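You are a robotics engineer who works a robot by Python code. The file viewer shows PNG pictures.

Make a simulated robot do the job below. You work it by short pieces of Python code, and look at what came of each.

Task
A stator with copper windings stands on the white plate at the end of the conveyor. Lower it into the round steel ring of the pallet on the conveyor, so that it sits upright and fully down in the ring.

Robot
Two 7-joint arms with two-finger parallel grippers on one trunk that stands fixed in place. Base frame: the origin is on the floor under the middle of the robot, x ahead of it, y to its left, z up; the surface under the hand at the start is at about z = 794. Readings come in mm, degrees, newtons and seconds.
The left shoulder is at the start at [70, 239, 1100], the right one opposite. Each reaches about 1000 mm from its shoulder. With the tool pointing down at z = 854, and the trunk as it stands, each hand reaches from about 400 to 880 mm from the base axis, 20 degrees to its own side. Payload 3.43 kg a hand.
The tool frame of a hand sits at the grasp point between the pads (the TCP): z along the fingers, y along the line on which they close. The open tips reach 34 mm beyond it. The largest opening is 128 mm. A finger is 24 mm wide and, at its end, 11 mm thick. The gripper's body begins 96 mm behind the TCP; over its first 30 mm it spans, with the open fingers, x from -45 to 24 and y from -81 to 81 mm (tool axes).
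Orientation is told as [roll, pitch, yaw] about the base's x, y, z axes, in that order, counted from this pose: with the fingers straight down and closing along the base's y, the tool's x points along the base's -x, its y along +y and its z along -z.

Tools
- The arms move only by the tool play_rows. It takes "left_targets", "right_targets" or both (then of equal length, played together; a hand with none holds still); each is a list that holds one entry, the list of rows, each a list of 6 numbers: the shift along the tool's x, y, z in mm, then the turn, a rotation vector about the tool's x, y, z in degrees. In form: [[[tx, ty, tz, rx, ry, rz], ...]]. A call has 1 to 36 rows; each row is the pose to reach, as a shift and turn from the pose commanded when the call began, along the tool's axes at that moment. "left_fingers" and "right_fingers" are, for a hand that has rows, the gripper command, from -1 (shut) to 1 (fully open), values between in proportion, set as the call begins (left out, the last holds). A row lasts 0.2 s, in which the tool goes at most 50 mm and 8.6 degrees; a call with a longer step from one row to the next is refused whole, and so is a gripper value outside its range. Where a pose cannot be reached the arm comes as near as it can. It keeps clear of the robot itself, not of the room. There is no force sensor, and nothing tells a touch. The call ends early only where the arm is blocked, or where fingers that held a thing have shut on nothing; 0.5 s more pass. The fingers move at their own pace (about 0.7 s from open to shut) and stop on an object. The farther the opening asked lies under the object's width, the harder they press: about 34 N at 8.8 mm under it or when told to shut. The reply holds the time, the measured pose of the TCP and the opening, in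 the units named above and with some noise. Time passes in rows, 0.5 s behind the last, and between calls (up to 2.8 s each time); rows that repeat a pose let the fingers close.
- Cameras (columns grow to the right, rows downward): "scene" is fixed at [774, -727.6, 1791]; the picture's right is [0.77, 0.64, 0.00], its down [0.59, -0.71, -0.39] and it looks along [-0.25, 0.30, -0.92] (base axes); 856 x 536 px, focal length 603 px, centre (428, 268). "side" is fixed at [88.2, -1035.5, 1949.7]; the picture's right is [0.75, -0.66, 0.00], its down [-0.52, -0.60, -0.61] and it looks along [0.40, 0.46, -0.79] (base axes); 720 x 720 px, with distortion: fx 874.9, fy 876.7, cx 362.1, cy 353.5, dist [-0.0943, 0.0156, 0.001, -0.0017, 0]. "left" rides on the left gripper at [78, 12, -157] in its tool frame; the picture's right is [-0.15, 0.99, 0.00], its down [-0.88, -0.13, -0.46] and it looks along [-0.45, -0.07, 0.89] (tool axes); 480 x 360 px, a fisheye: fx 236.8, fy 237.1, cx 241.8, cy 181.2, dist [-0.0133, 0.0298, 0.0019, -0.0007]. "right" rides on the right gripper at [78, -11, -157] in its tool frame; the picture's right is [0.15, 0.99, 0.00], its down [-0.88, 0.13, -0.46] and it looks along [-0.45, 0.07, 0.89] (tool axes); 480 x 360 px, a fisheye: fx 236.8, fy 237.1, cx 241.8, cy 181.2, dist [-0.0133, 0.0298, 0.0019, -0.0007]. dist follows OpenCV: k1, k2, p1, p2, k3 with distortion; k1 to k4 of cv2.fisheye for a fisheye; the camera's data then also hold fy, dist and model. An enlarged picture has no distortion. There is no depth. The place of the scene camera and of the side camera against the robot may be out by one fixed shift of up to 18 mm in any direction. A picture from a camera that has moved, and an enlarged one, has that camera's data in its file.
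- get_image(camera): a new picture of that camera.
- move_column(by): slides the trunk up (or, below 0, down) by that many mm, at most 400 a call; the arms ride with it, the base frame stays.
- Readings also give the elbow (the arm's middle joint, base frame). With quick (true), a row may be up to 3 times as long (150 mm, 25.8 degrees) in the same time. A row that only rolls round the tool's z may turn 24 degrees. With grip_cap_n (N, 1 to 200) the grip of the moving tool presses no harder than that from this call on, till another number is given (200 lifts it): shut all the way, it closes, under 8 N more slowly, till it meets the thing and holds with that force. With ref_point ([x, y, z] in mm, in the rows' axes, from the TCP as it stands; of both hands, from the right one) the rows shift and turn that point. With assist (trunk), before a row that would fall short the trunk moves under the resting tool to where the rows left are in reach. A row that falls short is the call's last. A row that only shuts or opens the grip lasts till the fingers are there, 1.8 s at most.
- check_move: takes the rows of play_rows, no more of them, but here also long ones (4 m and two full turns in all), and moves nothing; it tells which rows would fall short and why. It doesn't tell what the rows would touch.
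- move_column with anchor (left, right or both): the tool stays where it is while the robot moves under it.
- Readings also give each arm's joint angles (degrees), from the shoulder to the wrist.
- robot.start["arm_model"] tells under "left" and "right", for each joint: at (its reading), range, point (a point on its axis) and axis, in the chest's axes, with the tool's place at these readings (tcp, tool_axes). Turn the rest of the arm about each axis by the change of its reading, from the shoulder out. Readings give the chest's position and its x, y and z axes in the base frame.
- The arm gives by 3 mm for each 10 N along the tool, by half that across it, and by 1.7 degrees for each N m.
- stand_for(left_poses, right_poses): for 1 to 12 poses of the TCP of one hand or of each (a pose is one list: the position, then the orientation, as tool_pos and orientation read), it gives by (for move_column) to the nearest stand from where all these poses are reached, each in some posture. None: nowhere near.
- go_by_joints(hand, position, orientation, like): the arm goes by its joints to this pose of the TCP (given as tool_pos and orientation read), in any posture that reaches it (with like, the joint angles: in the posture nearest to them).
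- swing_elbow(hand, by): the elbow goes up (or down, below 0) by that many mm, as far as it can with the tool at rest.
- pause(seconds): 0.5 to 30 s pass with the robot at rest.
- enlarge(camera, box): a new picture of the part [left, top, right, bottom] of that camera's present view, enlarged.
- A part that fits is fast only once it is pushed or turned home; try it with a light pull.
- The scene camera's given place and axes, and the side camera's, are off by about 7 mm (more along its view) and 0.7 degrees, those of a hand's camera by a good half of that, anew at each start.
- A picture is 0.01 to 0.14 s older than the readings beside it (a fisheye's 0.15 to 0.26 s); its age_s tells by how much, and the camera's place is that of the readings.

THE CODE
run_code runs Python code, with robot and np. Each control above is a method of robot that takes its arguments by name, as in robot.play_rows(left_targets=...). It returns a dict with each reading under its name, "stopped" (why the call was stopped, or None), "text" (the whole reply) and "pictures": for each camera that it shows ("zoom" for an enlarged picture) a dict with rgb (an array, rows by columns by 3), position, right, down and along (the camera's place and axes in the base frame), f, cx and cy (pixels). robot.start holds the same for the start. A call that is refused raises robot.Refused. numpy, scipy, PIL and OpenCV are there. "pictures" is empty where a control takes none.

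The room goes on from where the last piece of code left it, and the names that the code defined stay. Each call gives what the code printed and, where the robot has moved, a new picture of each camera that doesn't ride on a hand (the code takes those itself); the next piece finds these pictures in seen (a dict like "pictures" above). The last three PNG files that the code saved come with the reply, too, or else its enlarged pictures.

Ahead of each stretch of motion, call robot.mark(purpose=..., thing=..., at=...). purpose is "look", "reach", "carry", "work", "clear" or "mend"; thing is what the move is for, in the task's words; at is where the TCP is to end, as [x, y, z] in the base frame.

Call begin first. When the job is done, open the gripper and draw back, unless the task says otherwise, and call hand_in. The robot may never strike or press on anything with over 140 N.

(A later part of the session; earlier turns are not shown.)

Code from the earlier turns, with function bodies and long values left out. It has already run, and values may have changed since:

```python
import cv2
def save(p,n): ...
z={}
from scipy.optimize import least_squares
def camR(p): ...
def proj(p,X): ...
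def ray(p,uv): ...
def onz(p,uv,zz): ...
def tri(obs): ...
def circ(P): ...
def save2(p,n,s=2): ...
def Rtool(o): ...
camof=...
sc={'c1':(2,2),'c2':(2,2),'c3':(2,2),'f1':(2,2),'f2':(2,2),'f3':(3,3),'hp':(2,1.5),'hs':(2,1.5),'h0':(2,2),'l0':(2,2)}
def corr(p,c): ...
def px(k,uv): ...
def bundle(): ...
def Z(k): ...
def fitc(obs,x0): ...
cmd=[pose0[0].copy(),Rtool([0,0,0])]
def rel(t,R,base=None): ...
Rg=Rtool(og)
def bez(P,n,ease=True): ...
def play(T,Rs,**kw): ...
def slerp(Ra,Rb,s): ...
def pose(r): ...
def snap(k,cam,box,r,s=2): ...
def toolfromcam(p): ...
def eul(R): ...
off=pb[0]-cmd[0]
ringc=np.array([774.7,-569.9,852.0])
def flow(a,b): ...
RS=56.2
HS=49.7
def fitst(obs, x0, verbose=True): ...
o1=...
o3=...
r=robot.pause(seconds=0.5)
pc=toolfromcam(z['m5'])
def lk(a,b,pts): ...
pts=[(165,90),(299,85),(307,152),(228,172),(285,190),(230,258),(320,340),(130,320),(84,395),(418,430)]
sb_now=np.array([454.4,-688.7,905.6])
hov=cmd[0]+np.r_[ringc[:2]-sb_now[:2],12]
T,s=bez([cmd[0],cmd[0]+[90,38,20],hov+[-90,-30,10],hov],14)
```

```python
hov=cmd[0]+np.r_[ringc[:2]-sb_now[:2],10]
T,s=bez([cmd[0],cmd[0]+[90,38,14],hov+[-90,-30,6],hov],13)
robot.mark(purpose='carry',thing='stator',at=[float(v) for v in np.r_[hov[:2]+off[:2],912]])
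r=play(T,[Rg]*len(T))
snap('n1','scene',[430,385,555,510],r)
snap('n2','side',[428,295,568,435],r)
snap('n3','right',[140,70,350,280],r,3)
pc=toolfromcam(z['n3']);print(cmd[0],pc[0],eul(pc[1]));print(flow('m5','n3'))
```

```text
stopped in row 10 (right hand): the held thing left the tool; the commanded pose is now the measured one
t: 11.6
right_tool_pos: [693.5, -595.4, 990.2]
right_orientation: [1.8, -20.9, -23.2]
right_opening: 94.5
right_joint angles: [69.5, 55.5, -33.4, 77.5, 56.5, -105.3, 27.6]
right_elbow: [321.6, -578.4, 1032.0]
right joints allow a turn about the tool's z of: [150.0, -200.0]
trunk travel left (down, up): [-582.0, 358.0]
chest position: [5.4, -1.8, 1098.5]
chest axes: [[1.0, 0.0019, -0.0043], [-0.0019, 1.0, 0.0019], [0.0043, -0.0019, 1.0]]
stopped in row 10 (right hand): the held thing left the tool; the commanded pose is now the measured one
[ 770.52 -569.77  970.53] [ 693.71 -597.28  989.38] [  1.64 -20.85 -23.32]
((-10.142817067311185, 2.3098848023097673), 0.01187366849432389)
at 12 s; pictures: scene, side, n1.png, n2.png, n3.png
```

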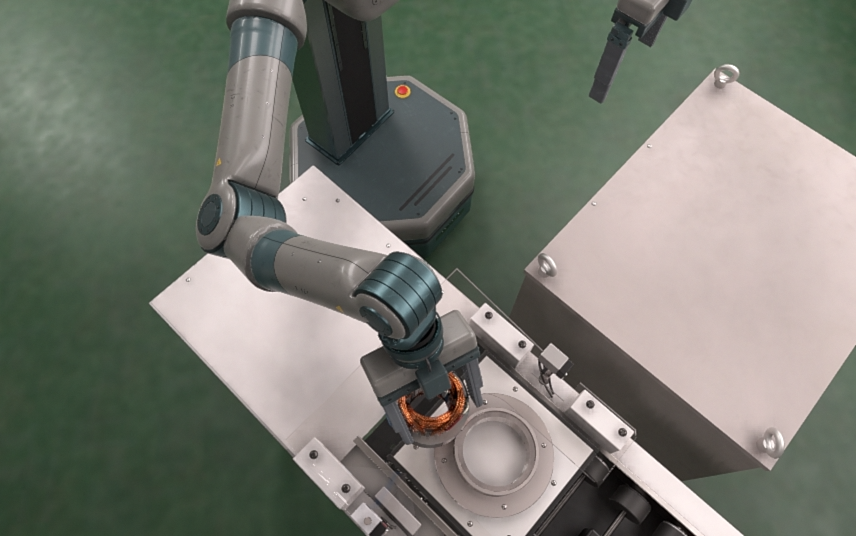

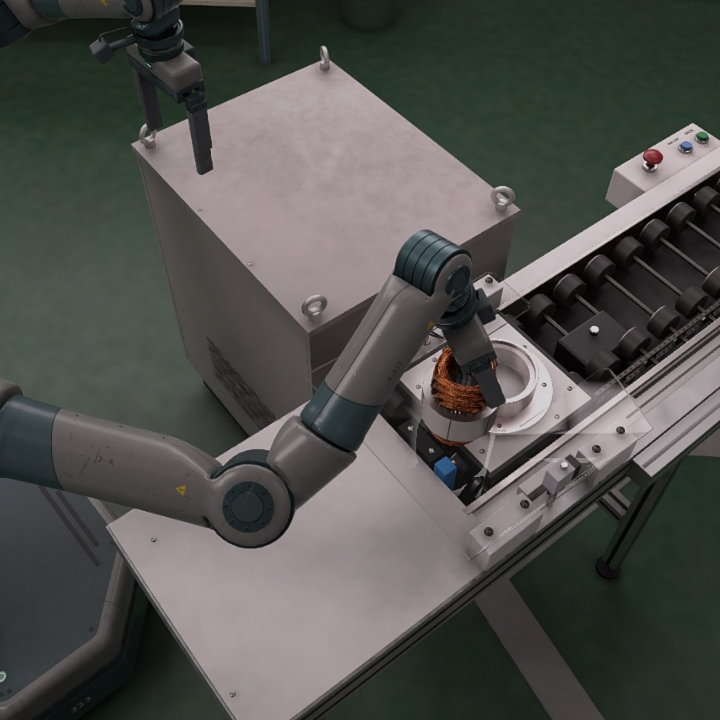

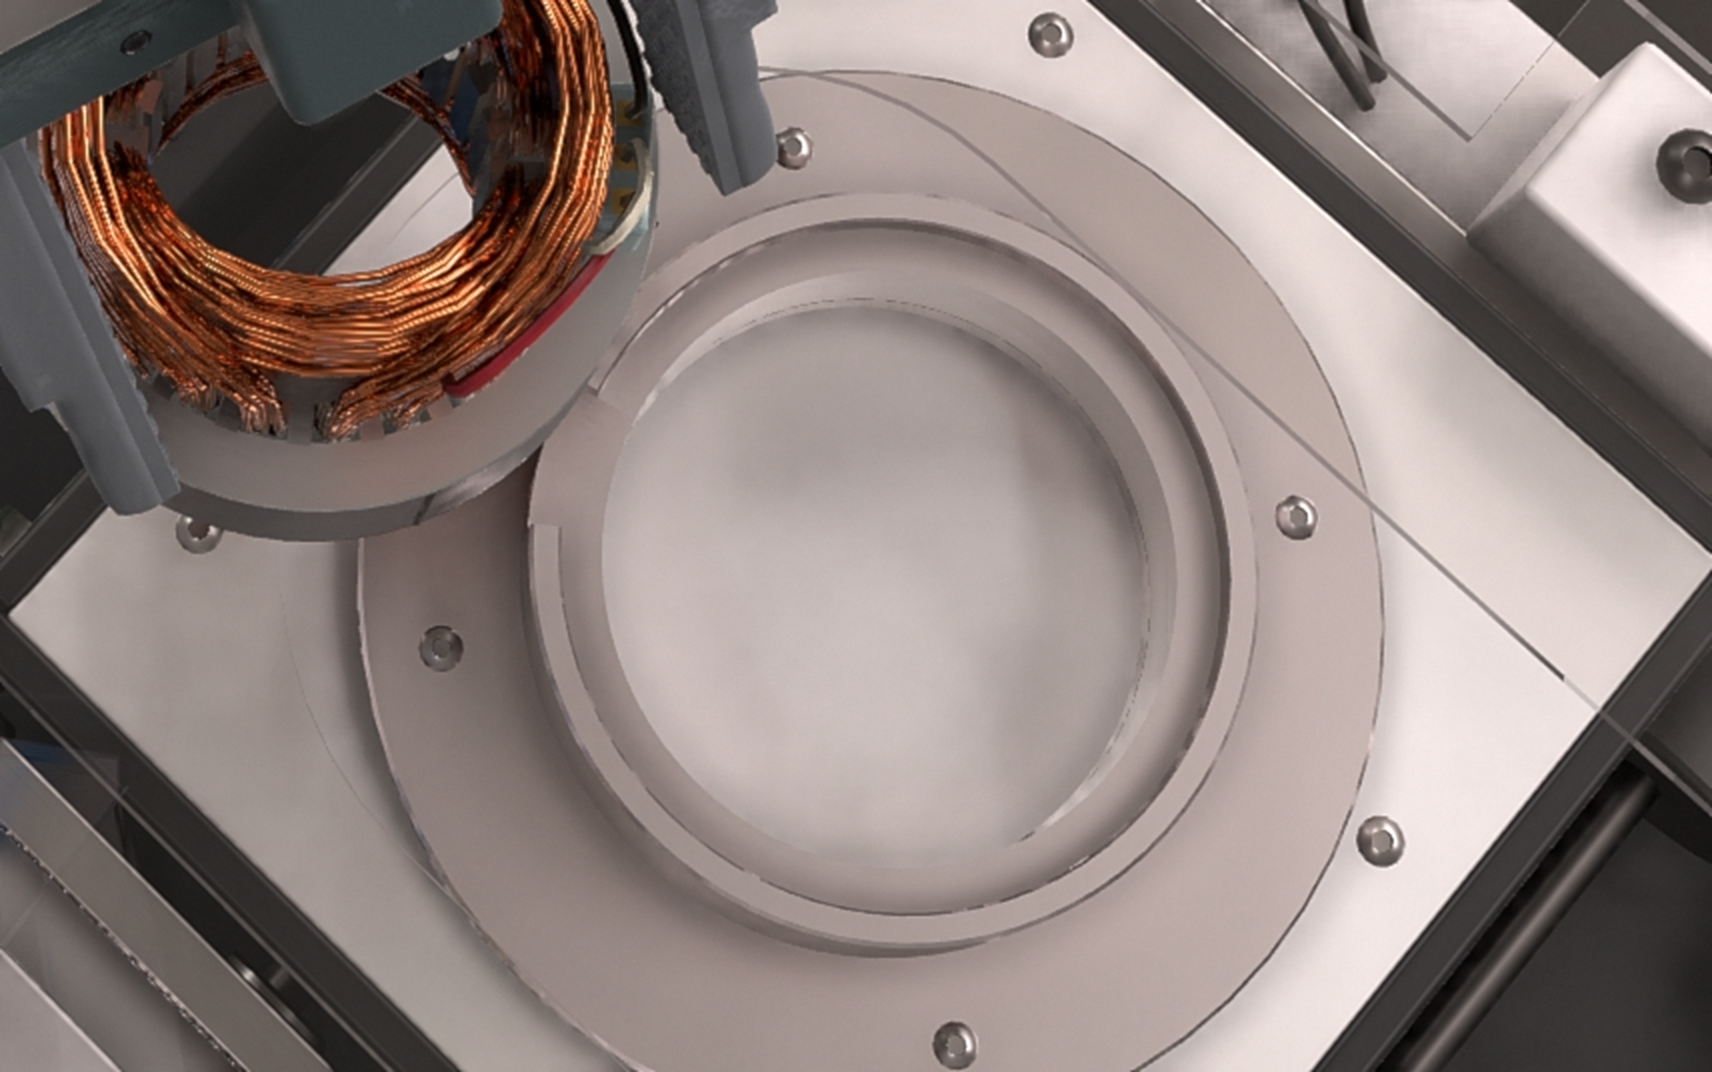

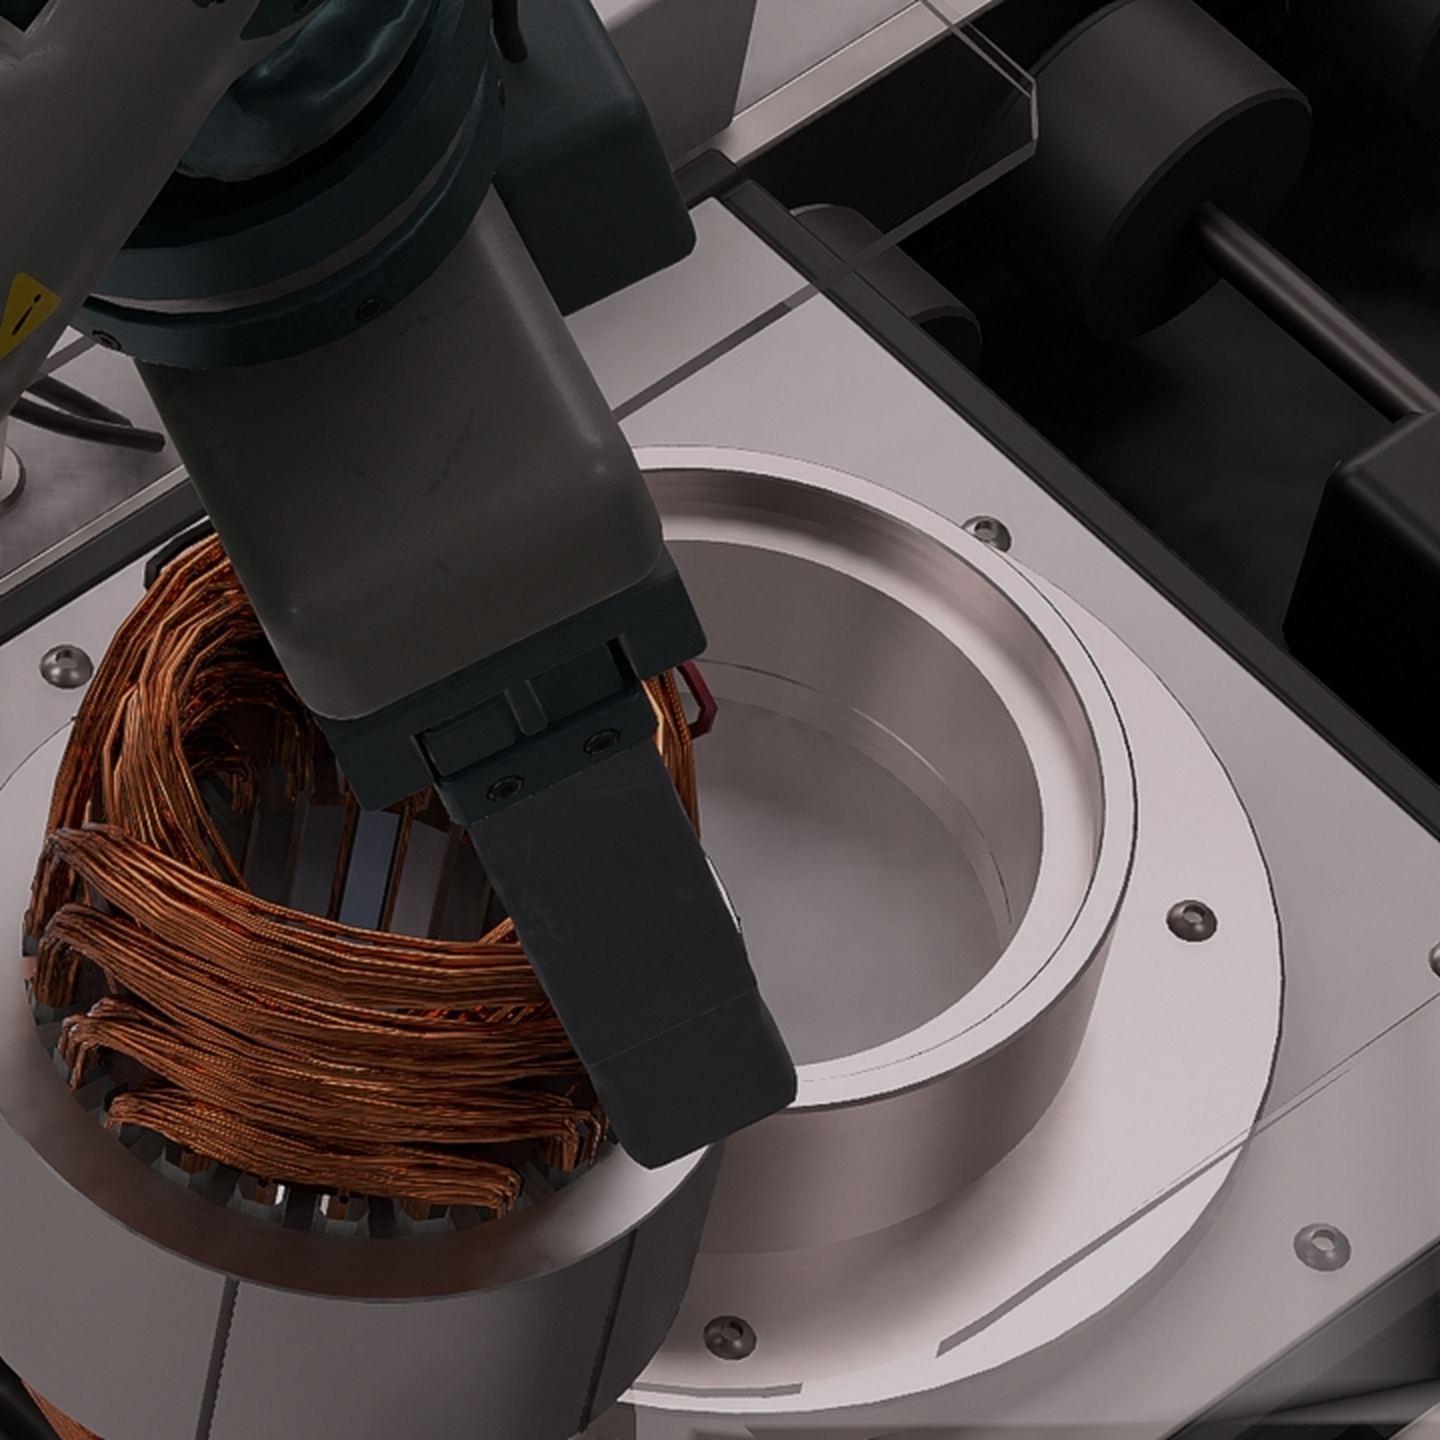

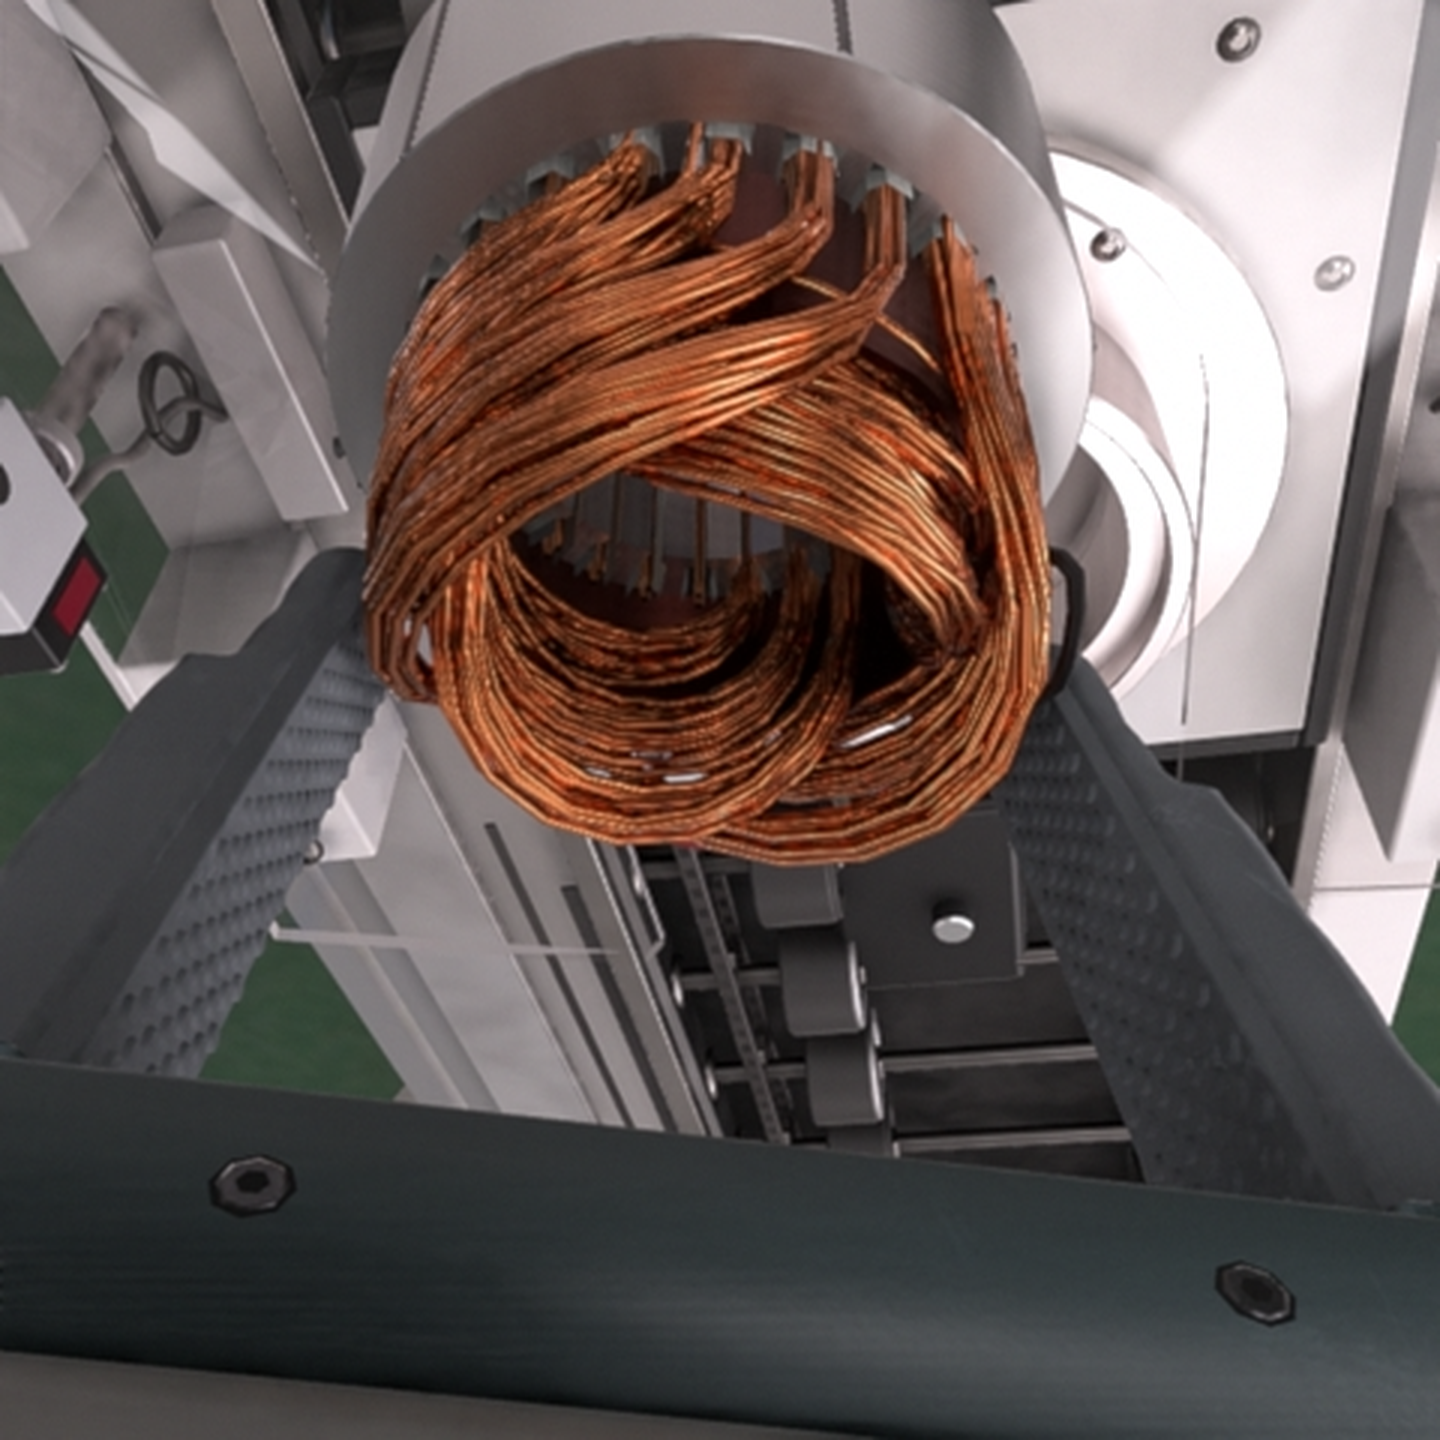

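```python
cmd[0]=np.array(r['right_tool_pos']);cmd[1]=Rtool(r['right_orientation'])
snap('o1','scene',[360,345,510,470],r)
snap('o2','side',[400,335,540,475],r)
snap('o3','left',[10,150,100,240],r,3)
p=robot.get_image(camera='right')['pictures']['right'];pc=toolfromcam(p);print(pc[0],eul(pc[1]))
```

```text
[ 693.71 -597.28  989.38] [  1.64 -20.85 -23.32]
at 12 s; pictures: o1.png, o2.png, o3.png
```

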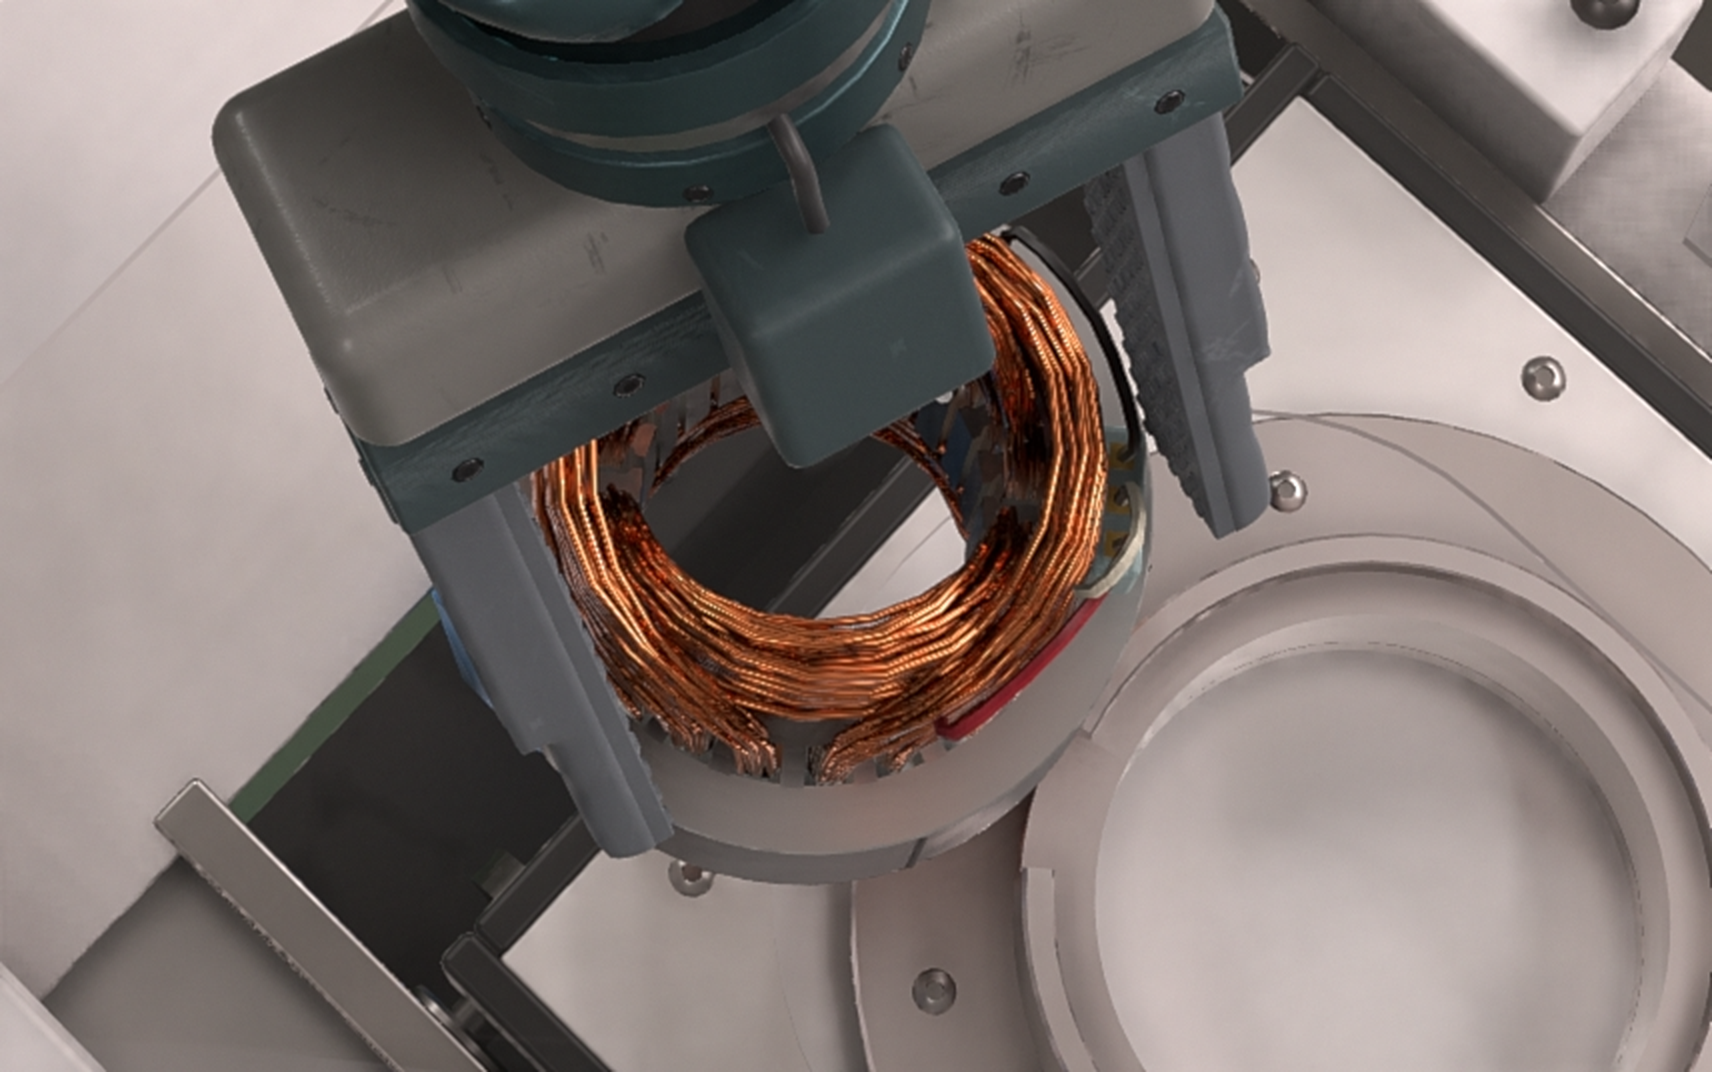

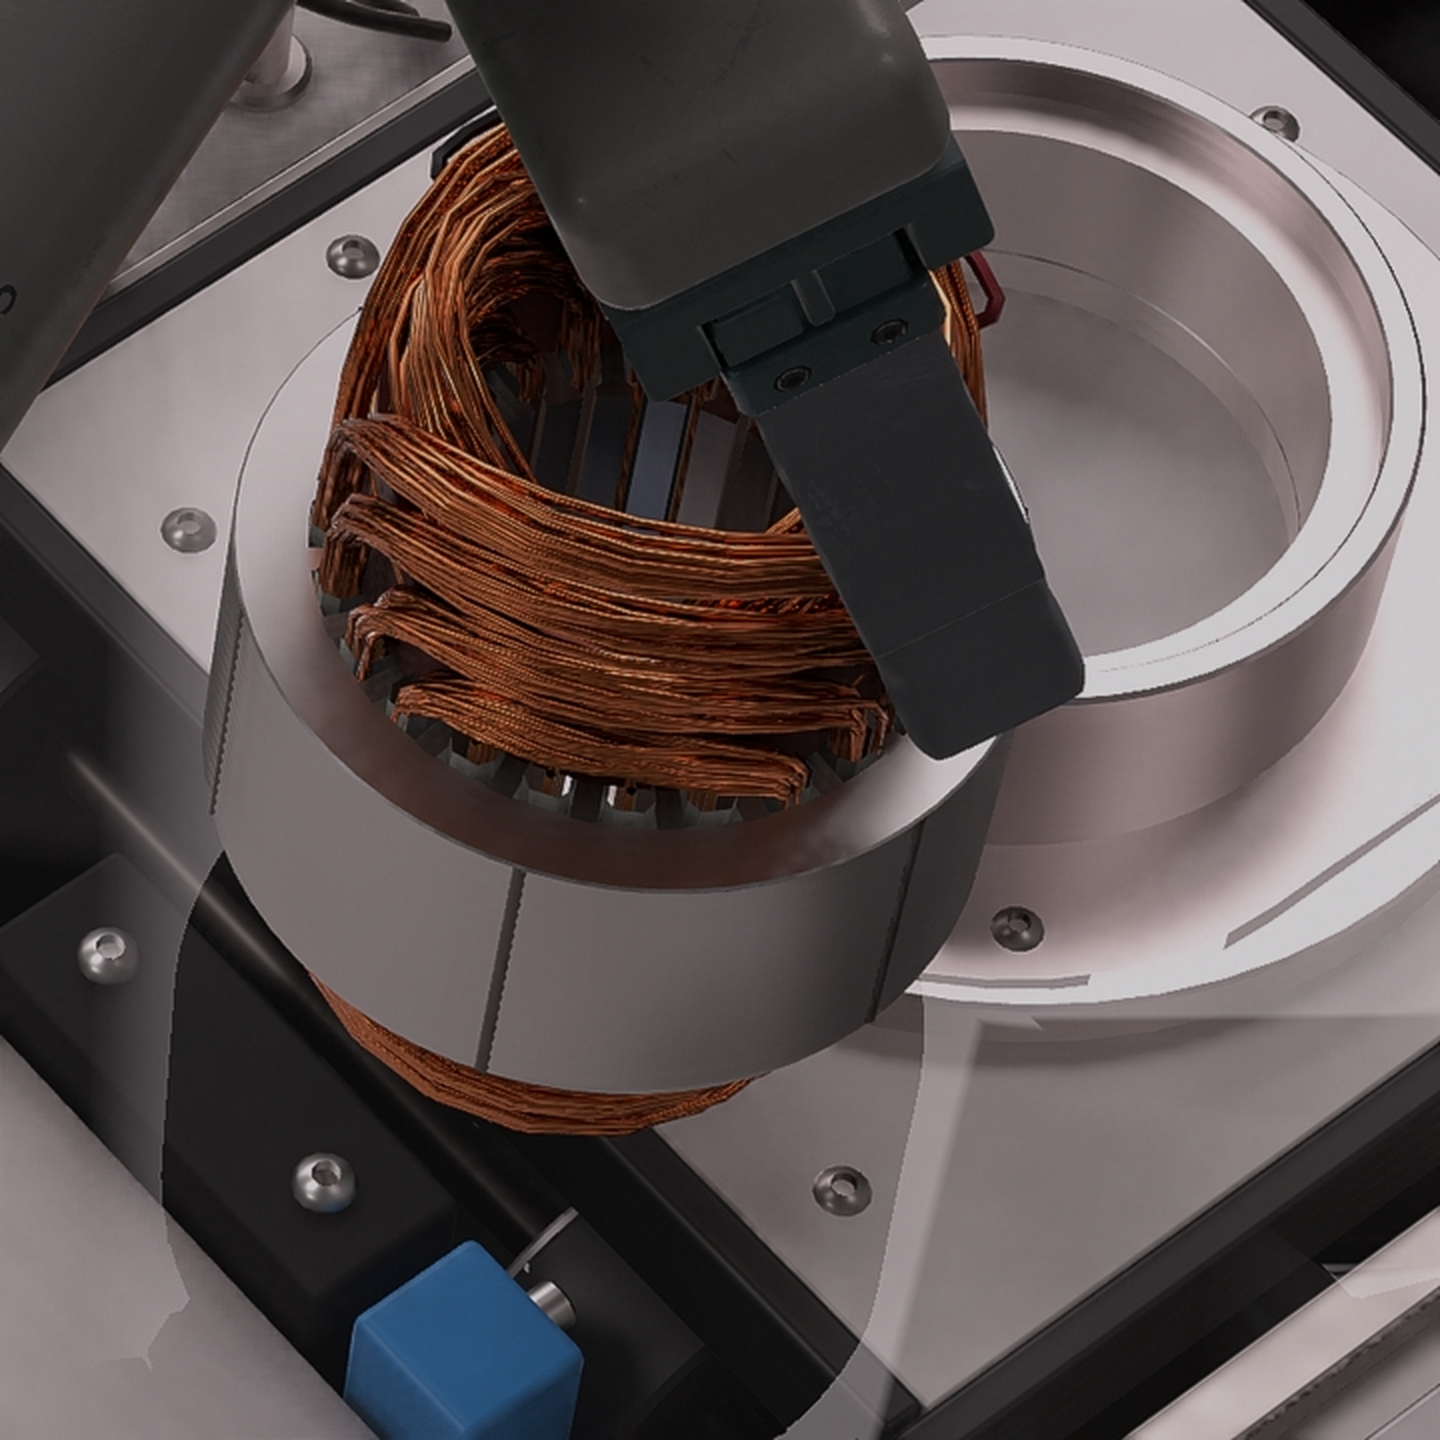

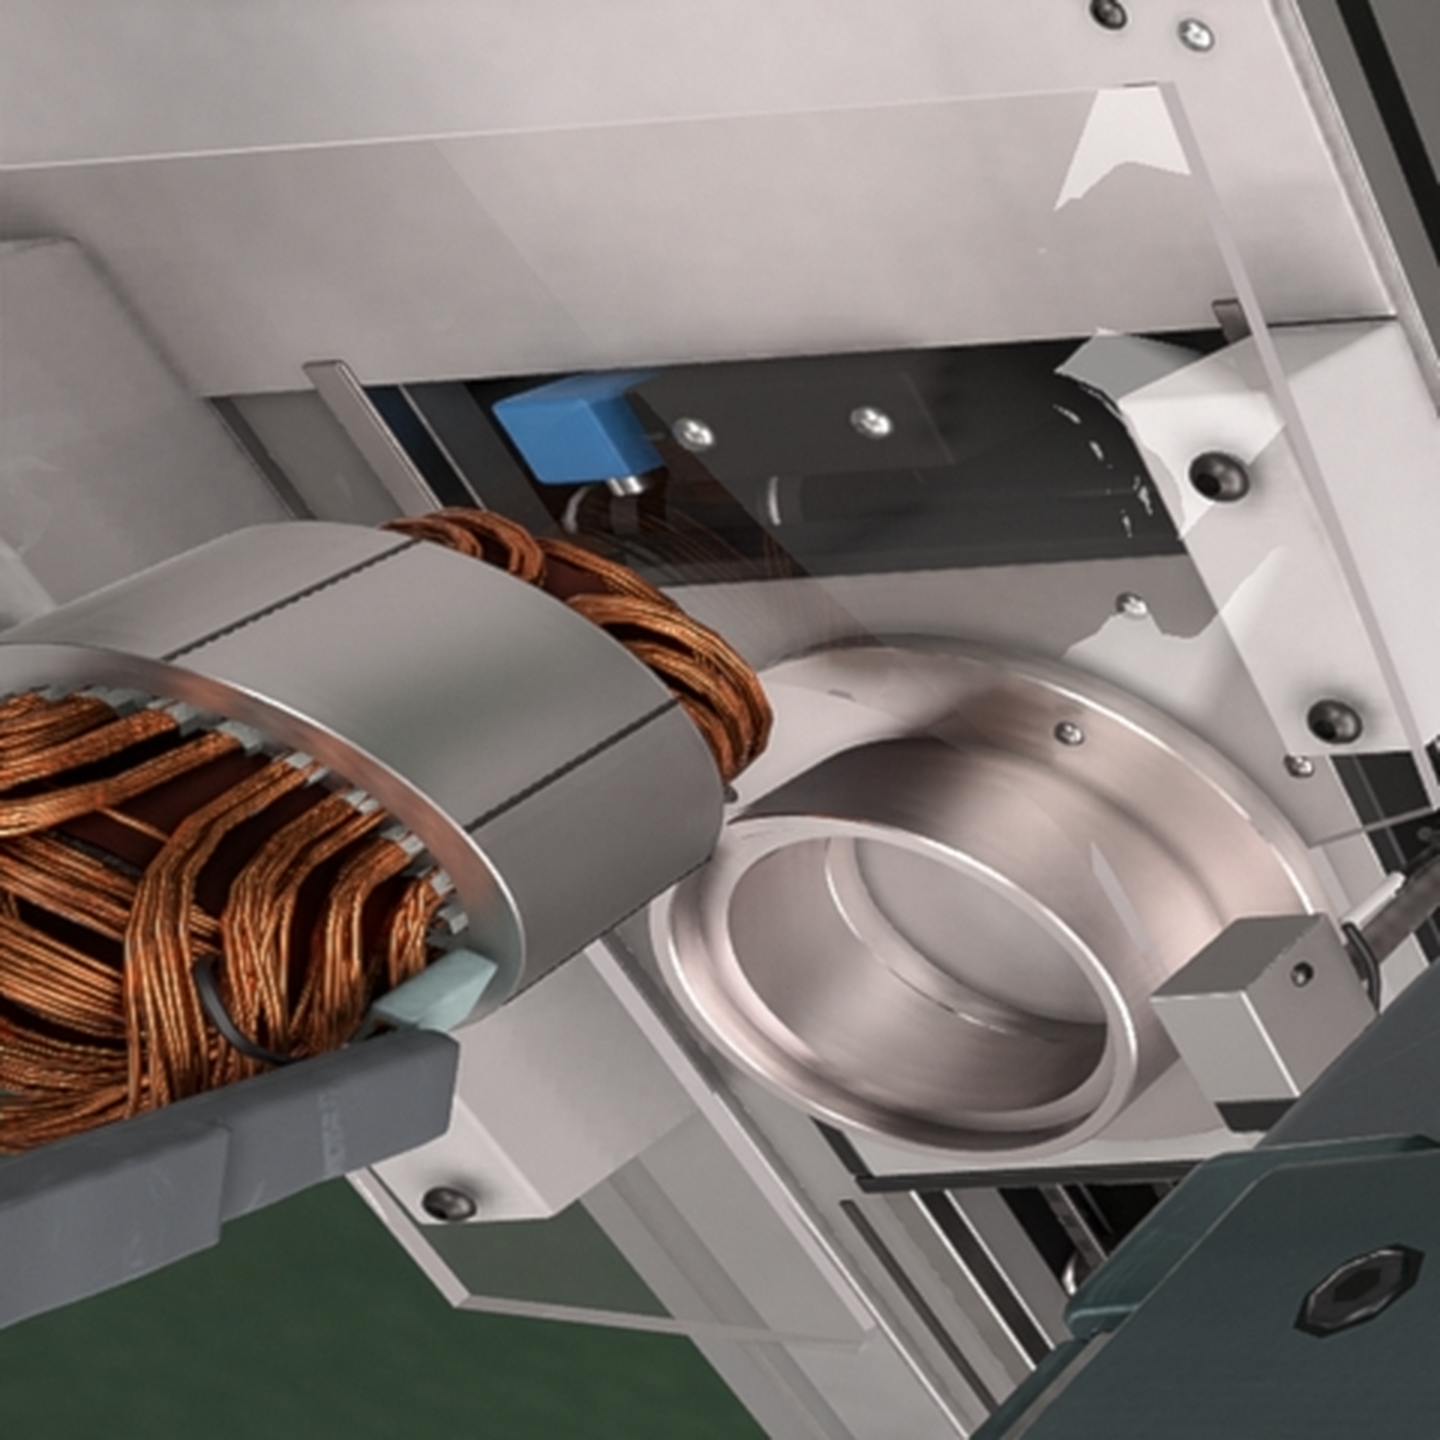

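```python
oa=[('o1',HS,[(680,826),(740,846),(810,853),(870,848),(922,836),(1000,797),(1080,720),(1130,630),(1150,540)]),
('o1',0,[(680,857),(740,878),(800,885),(860,880),(910,868),(980,833)]),
('o2',HS,[(360,308),(290,375),(248,455),(235,530),(243,608),(290,715),(390,810),(518,868),(660,890),(800,875),(922,820),(990,750)]),
('o2',0,[(215,815),(250,900),(330,992),(410,1044),(482,1072),(600,1093),(700,1089),(790,1066),(872,1023),(935,965)])]
ob=[('n3',HS,[(365,510),(335,420),(328,320),(355,225),(408,153),(490,88),(600,44),(700,34),(780,39),(846,54),(950,110),(1040,205),(1090,330),(1085,430),(1055,510)])]
oc=[('o3',HS,[(20,644),(90,646),(165,660),(280,700),(390,765),(468,832),(515,905),(522,970),(500,1007)]),('o3',0,[(280,522),(350,523),(420,540),(520,580),(610,637),(678,700),(720,775),(722,830)])]
x=fitst(oa,[675,-595,885]);fitst(oa+oc,[675,-595,885]);fitst(oa+ob+oc,[675,-595,885])
n=np.r_[x[3:],1];n/=np.linalg.norm(n)
print('winding bottom centre',x[:3]-n*34,'com',x[:3]+n*26,'top',x[:3]+n*92)
for sy in(1,-1):
  for sx in (1,-1):
    P=pc[0]+pc[1]@np.array([sx*11.6,sy*47.3,32.2]);h=(P-x[:3])@n;print(P,h,np.linalg.norm(P-x[:3]-h*n),pc[1].T@(P-x[:3]-h*n))
inn1=px('n1',[(560,527),(572,660),(640,800),(760,890),(910,915),(1060,875),(1180,760),(1229,590),(1205,430),(1120,300),(1000,234),(880,218),(740,254),(640,333)])
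inn2=px('n2',[(660,467),(780,479),(920,540),(1040,650),(1100,770),(1100,880),(1040,985),(930,1058),(820,1080)])
rim2=fitc([('n1',inn1),('n2',inn2)],[785,-570,860,58]);print(rim2)
cut=onz(Z('n1'),px('n1',[(760,69),(850,86),(950,135),(1040,210),(1563,678),(283,600),(295,680),(340,785),(400,850),(450,172),(395,238)]),850);print(cut)
print(circ(cut[[0,1,2,5,6,7,9,10]]))
```

```text
bottom [ 677.14 -592.3   885.09] tilt deg [1.62 0.49] rms 0.2600541216561732
bottom [ 676.27 -592.56  886.17] tilt deg [3.01 0.16] rms 1.868292847375907
bottom [ 676.7  -592.74  886.3 ] tilt deg [1.93 0.41] rms 2.0132748887341565
winding bottom centre [ 676.18 -592.58  851.11] com [ 677.87 -592.07  911.08] top [ 679.73 -591.51  977.05]
[ 712.92 -553.07  956.44] 72.66212746686807 51.280837740519615 [-14.21  48.59   8.18]
[ 732.83 -561.65  964.7 ] 81.40345722756064 61.24353037572668 [-34.11  48.19  16.26]
[ 676.37 -640.29  953.91] 68.35719628730969 48.652203822868216 [-15.83 -45.81   4.19]
[ 696.28 -648.87  962.17] 77.09852604800226 59.69375408206613 [-35.74 -46.21  12.28]
(array([ 790.96, -570.45,  858.42,   58.39]), np.float64(0.9289058853083272))
[[ 720.93 -516.5   850.  ]
 [ 735.35 -508.55  850.  ]
 [ 754.59 -504.07  850.  ]
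 [ 775.04 -504.49  850.  ]
 [ 892.5  -511.27  850.  ]
 [ 713.34 -642.72  850.  ]
 [ 723.44 -651.63  850.  ]
 [ 740.39 -659.97  850.  ]
 [ 755.   -661.56  850.  ]
 [ 689.28 -566.72  850.  ]
 [ 689.06 -582.09  850.  ]]
(array([ 769.84, -583.49]), np.float64(81.96090509220261), np.float64(0.7202873808405472))
at 12 s; pictures: none, as the robot has not moved
```

```python
robot.mark(purpose='mend',thing='stator',at=[670.,-590.,918.])
r=play([cmd[0]],[cmd[1]],right_fingers=1)
snap('p1','scene',[360,345,560,510],r)
snap('p2','side',[400,325,555,480],r)
snap('p3','right',[130,30,360,260],r,3)
pc=toolfromcam(z['p3']);print(cmd[0],pc[0],eul(pc[1]))
```

```text
None
t: 13.3
right_tool_pos: [691.4, -598.3, 987.2]
right_orientation: [0.3, -20.1, -22.9]
right_opening: 128.0
right_joint angles: [69.8, 55.3, -34.2, 77.2, 55.9, -105.8, 27.2]
right_elbow: [323.3, -580.3, 1034.8]
right joints allow a turn about the tool's z of: [150.0, -200.0]
trunk travel left (down, up): [-582.0, 358.0]
chest position: [5.3, -2.1, 1098.7]
chest axes: [[1.0, 0.0, -0.0044], [0.0, 1.0, 0.002], [0.0044, -0.002, 1.0]]
[ 693.5 -595.4  990.2] [ 691.92 -599.    985.05] [  0.29 -20.21 -22.89]
at 13 s; pictures: scene, side, p1.png, p2.png, p3.png
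```

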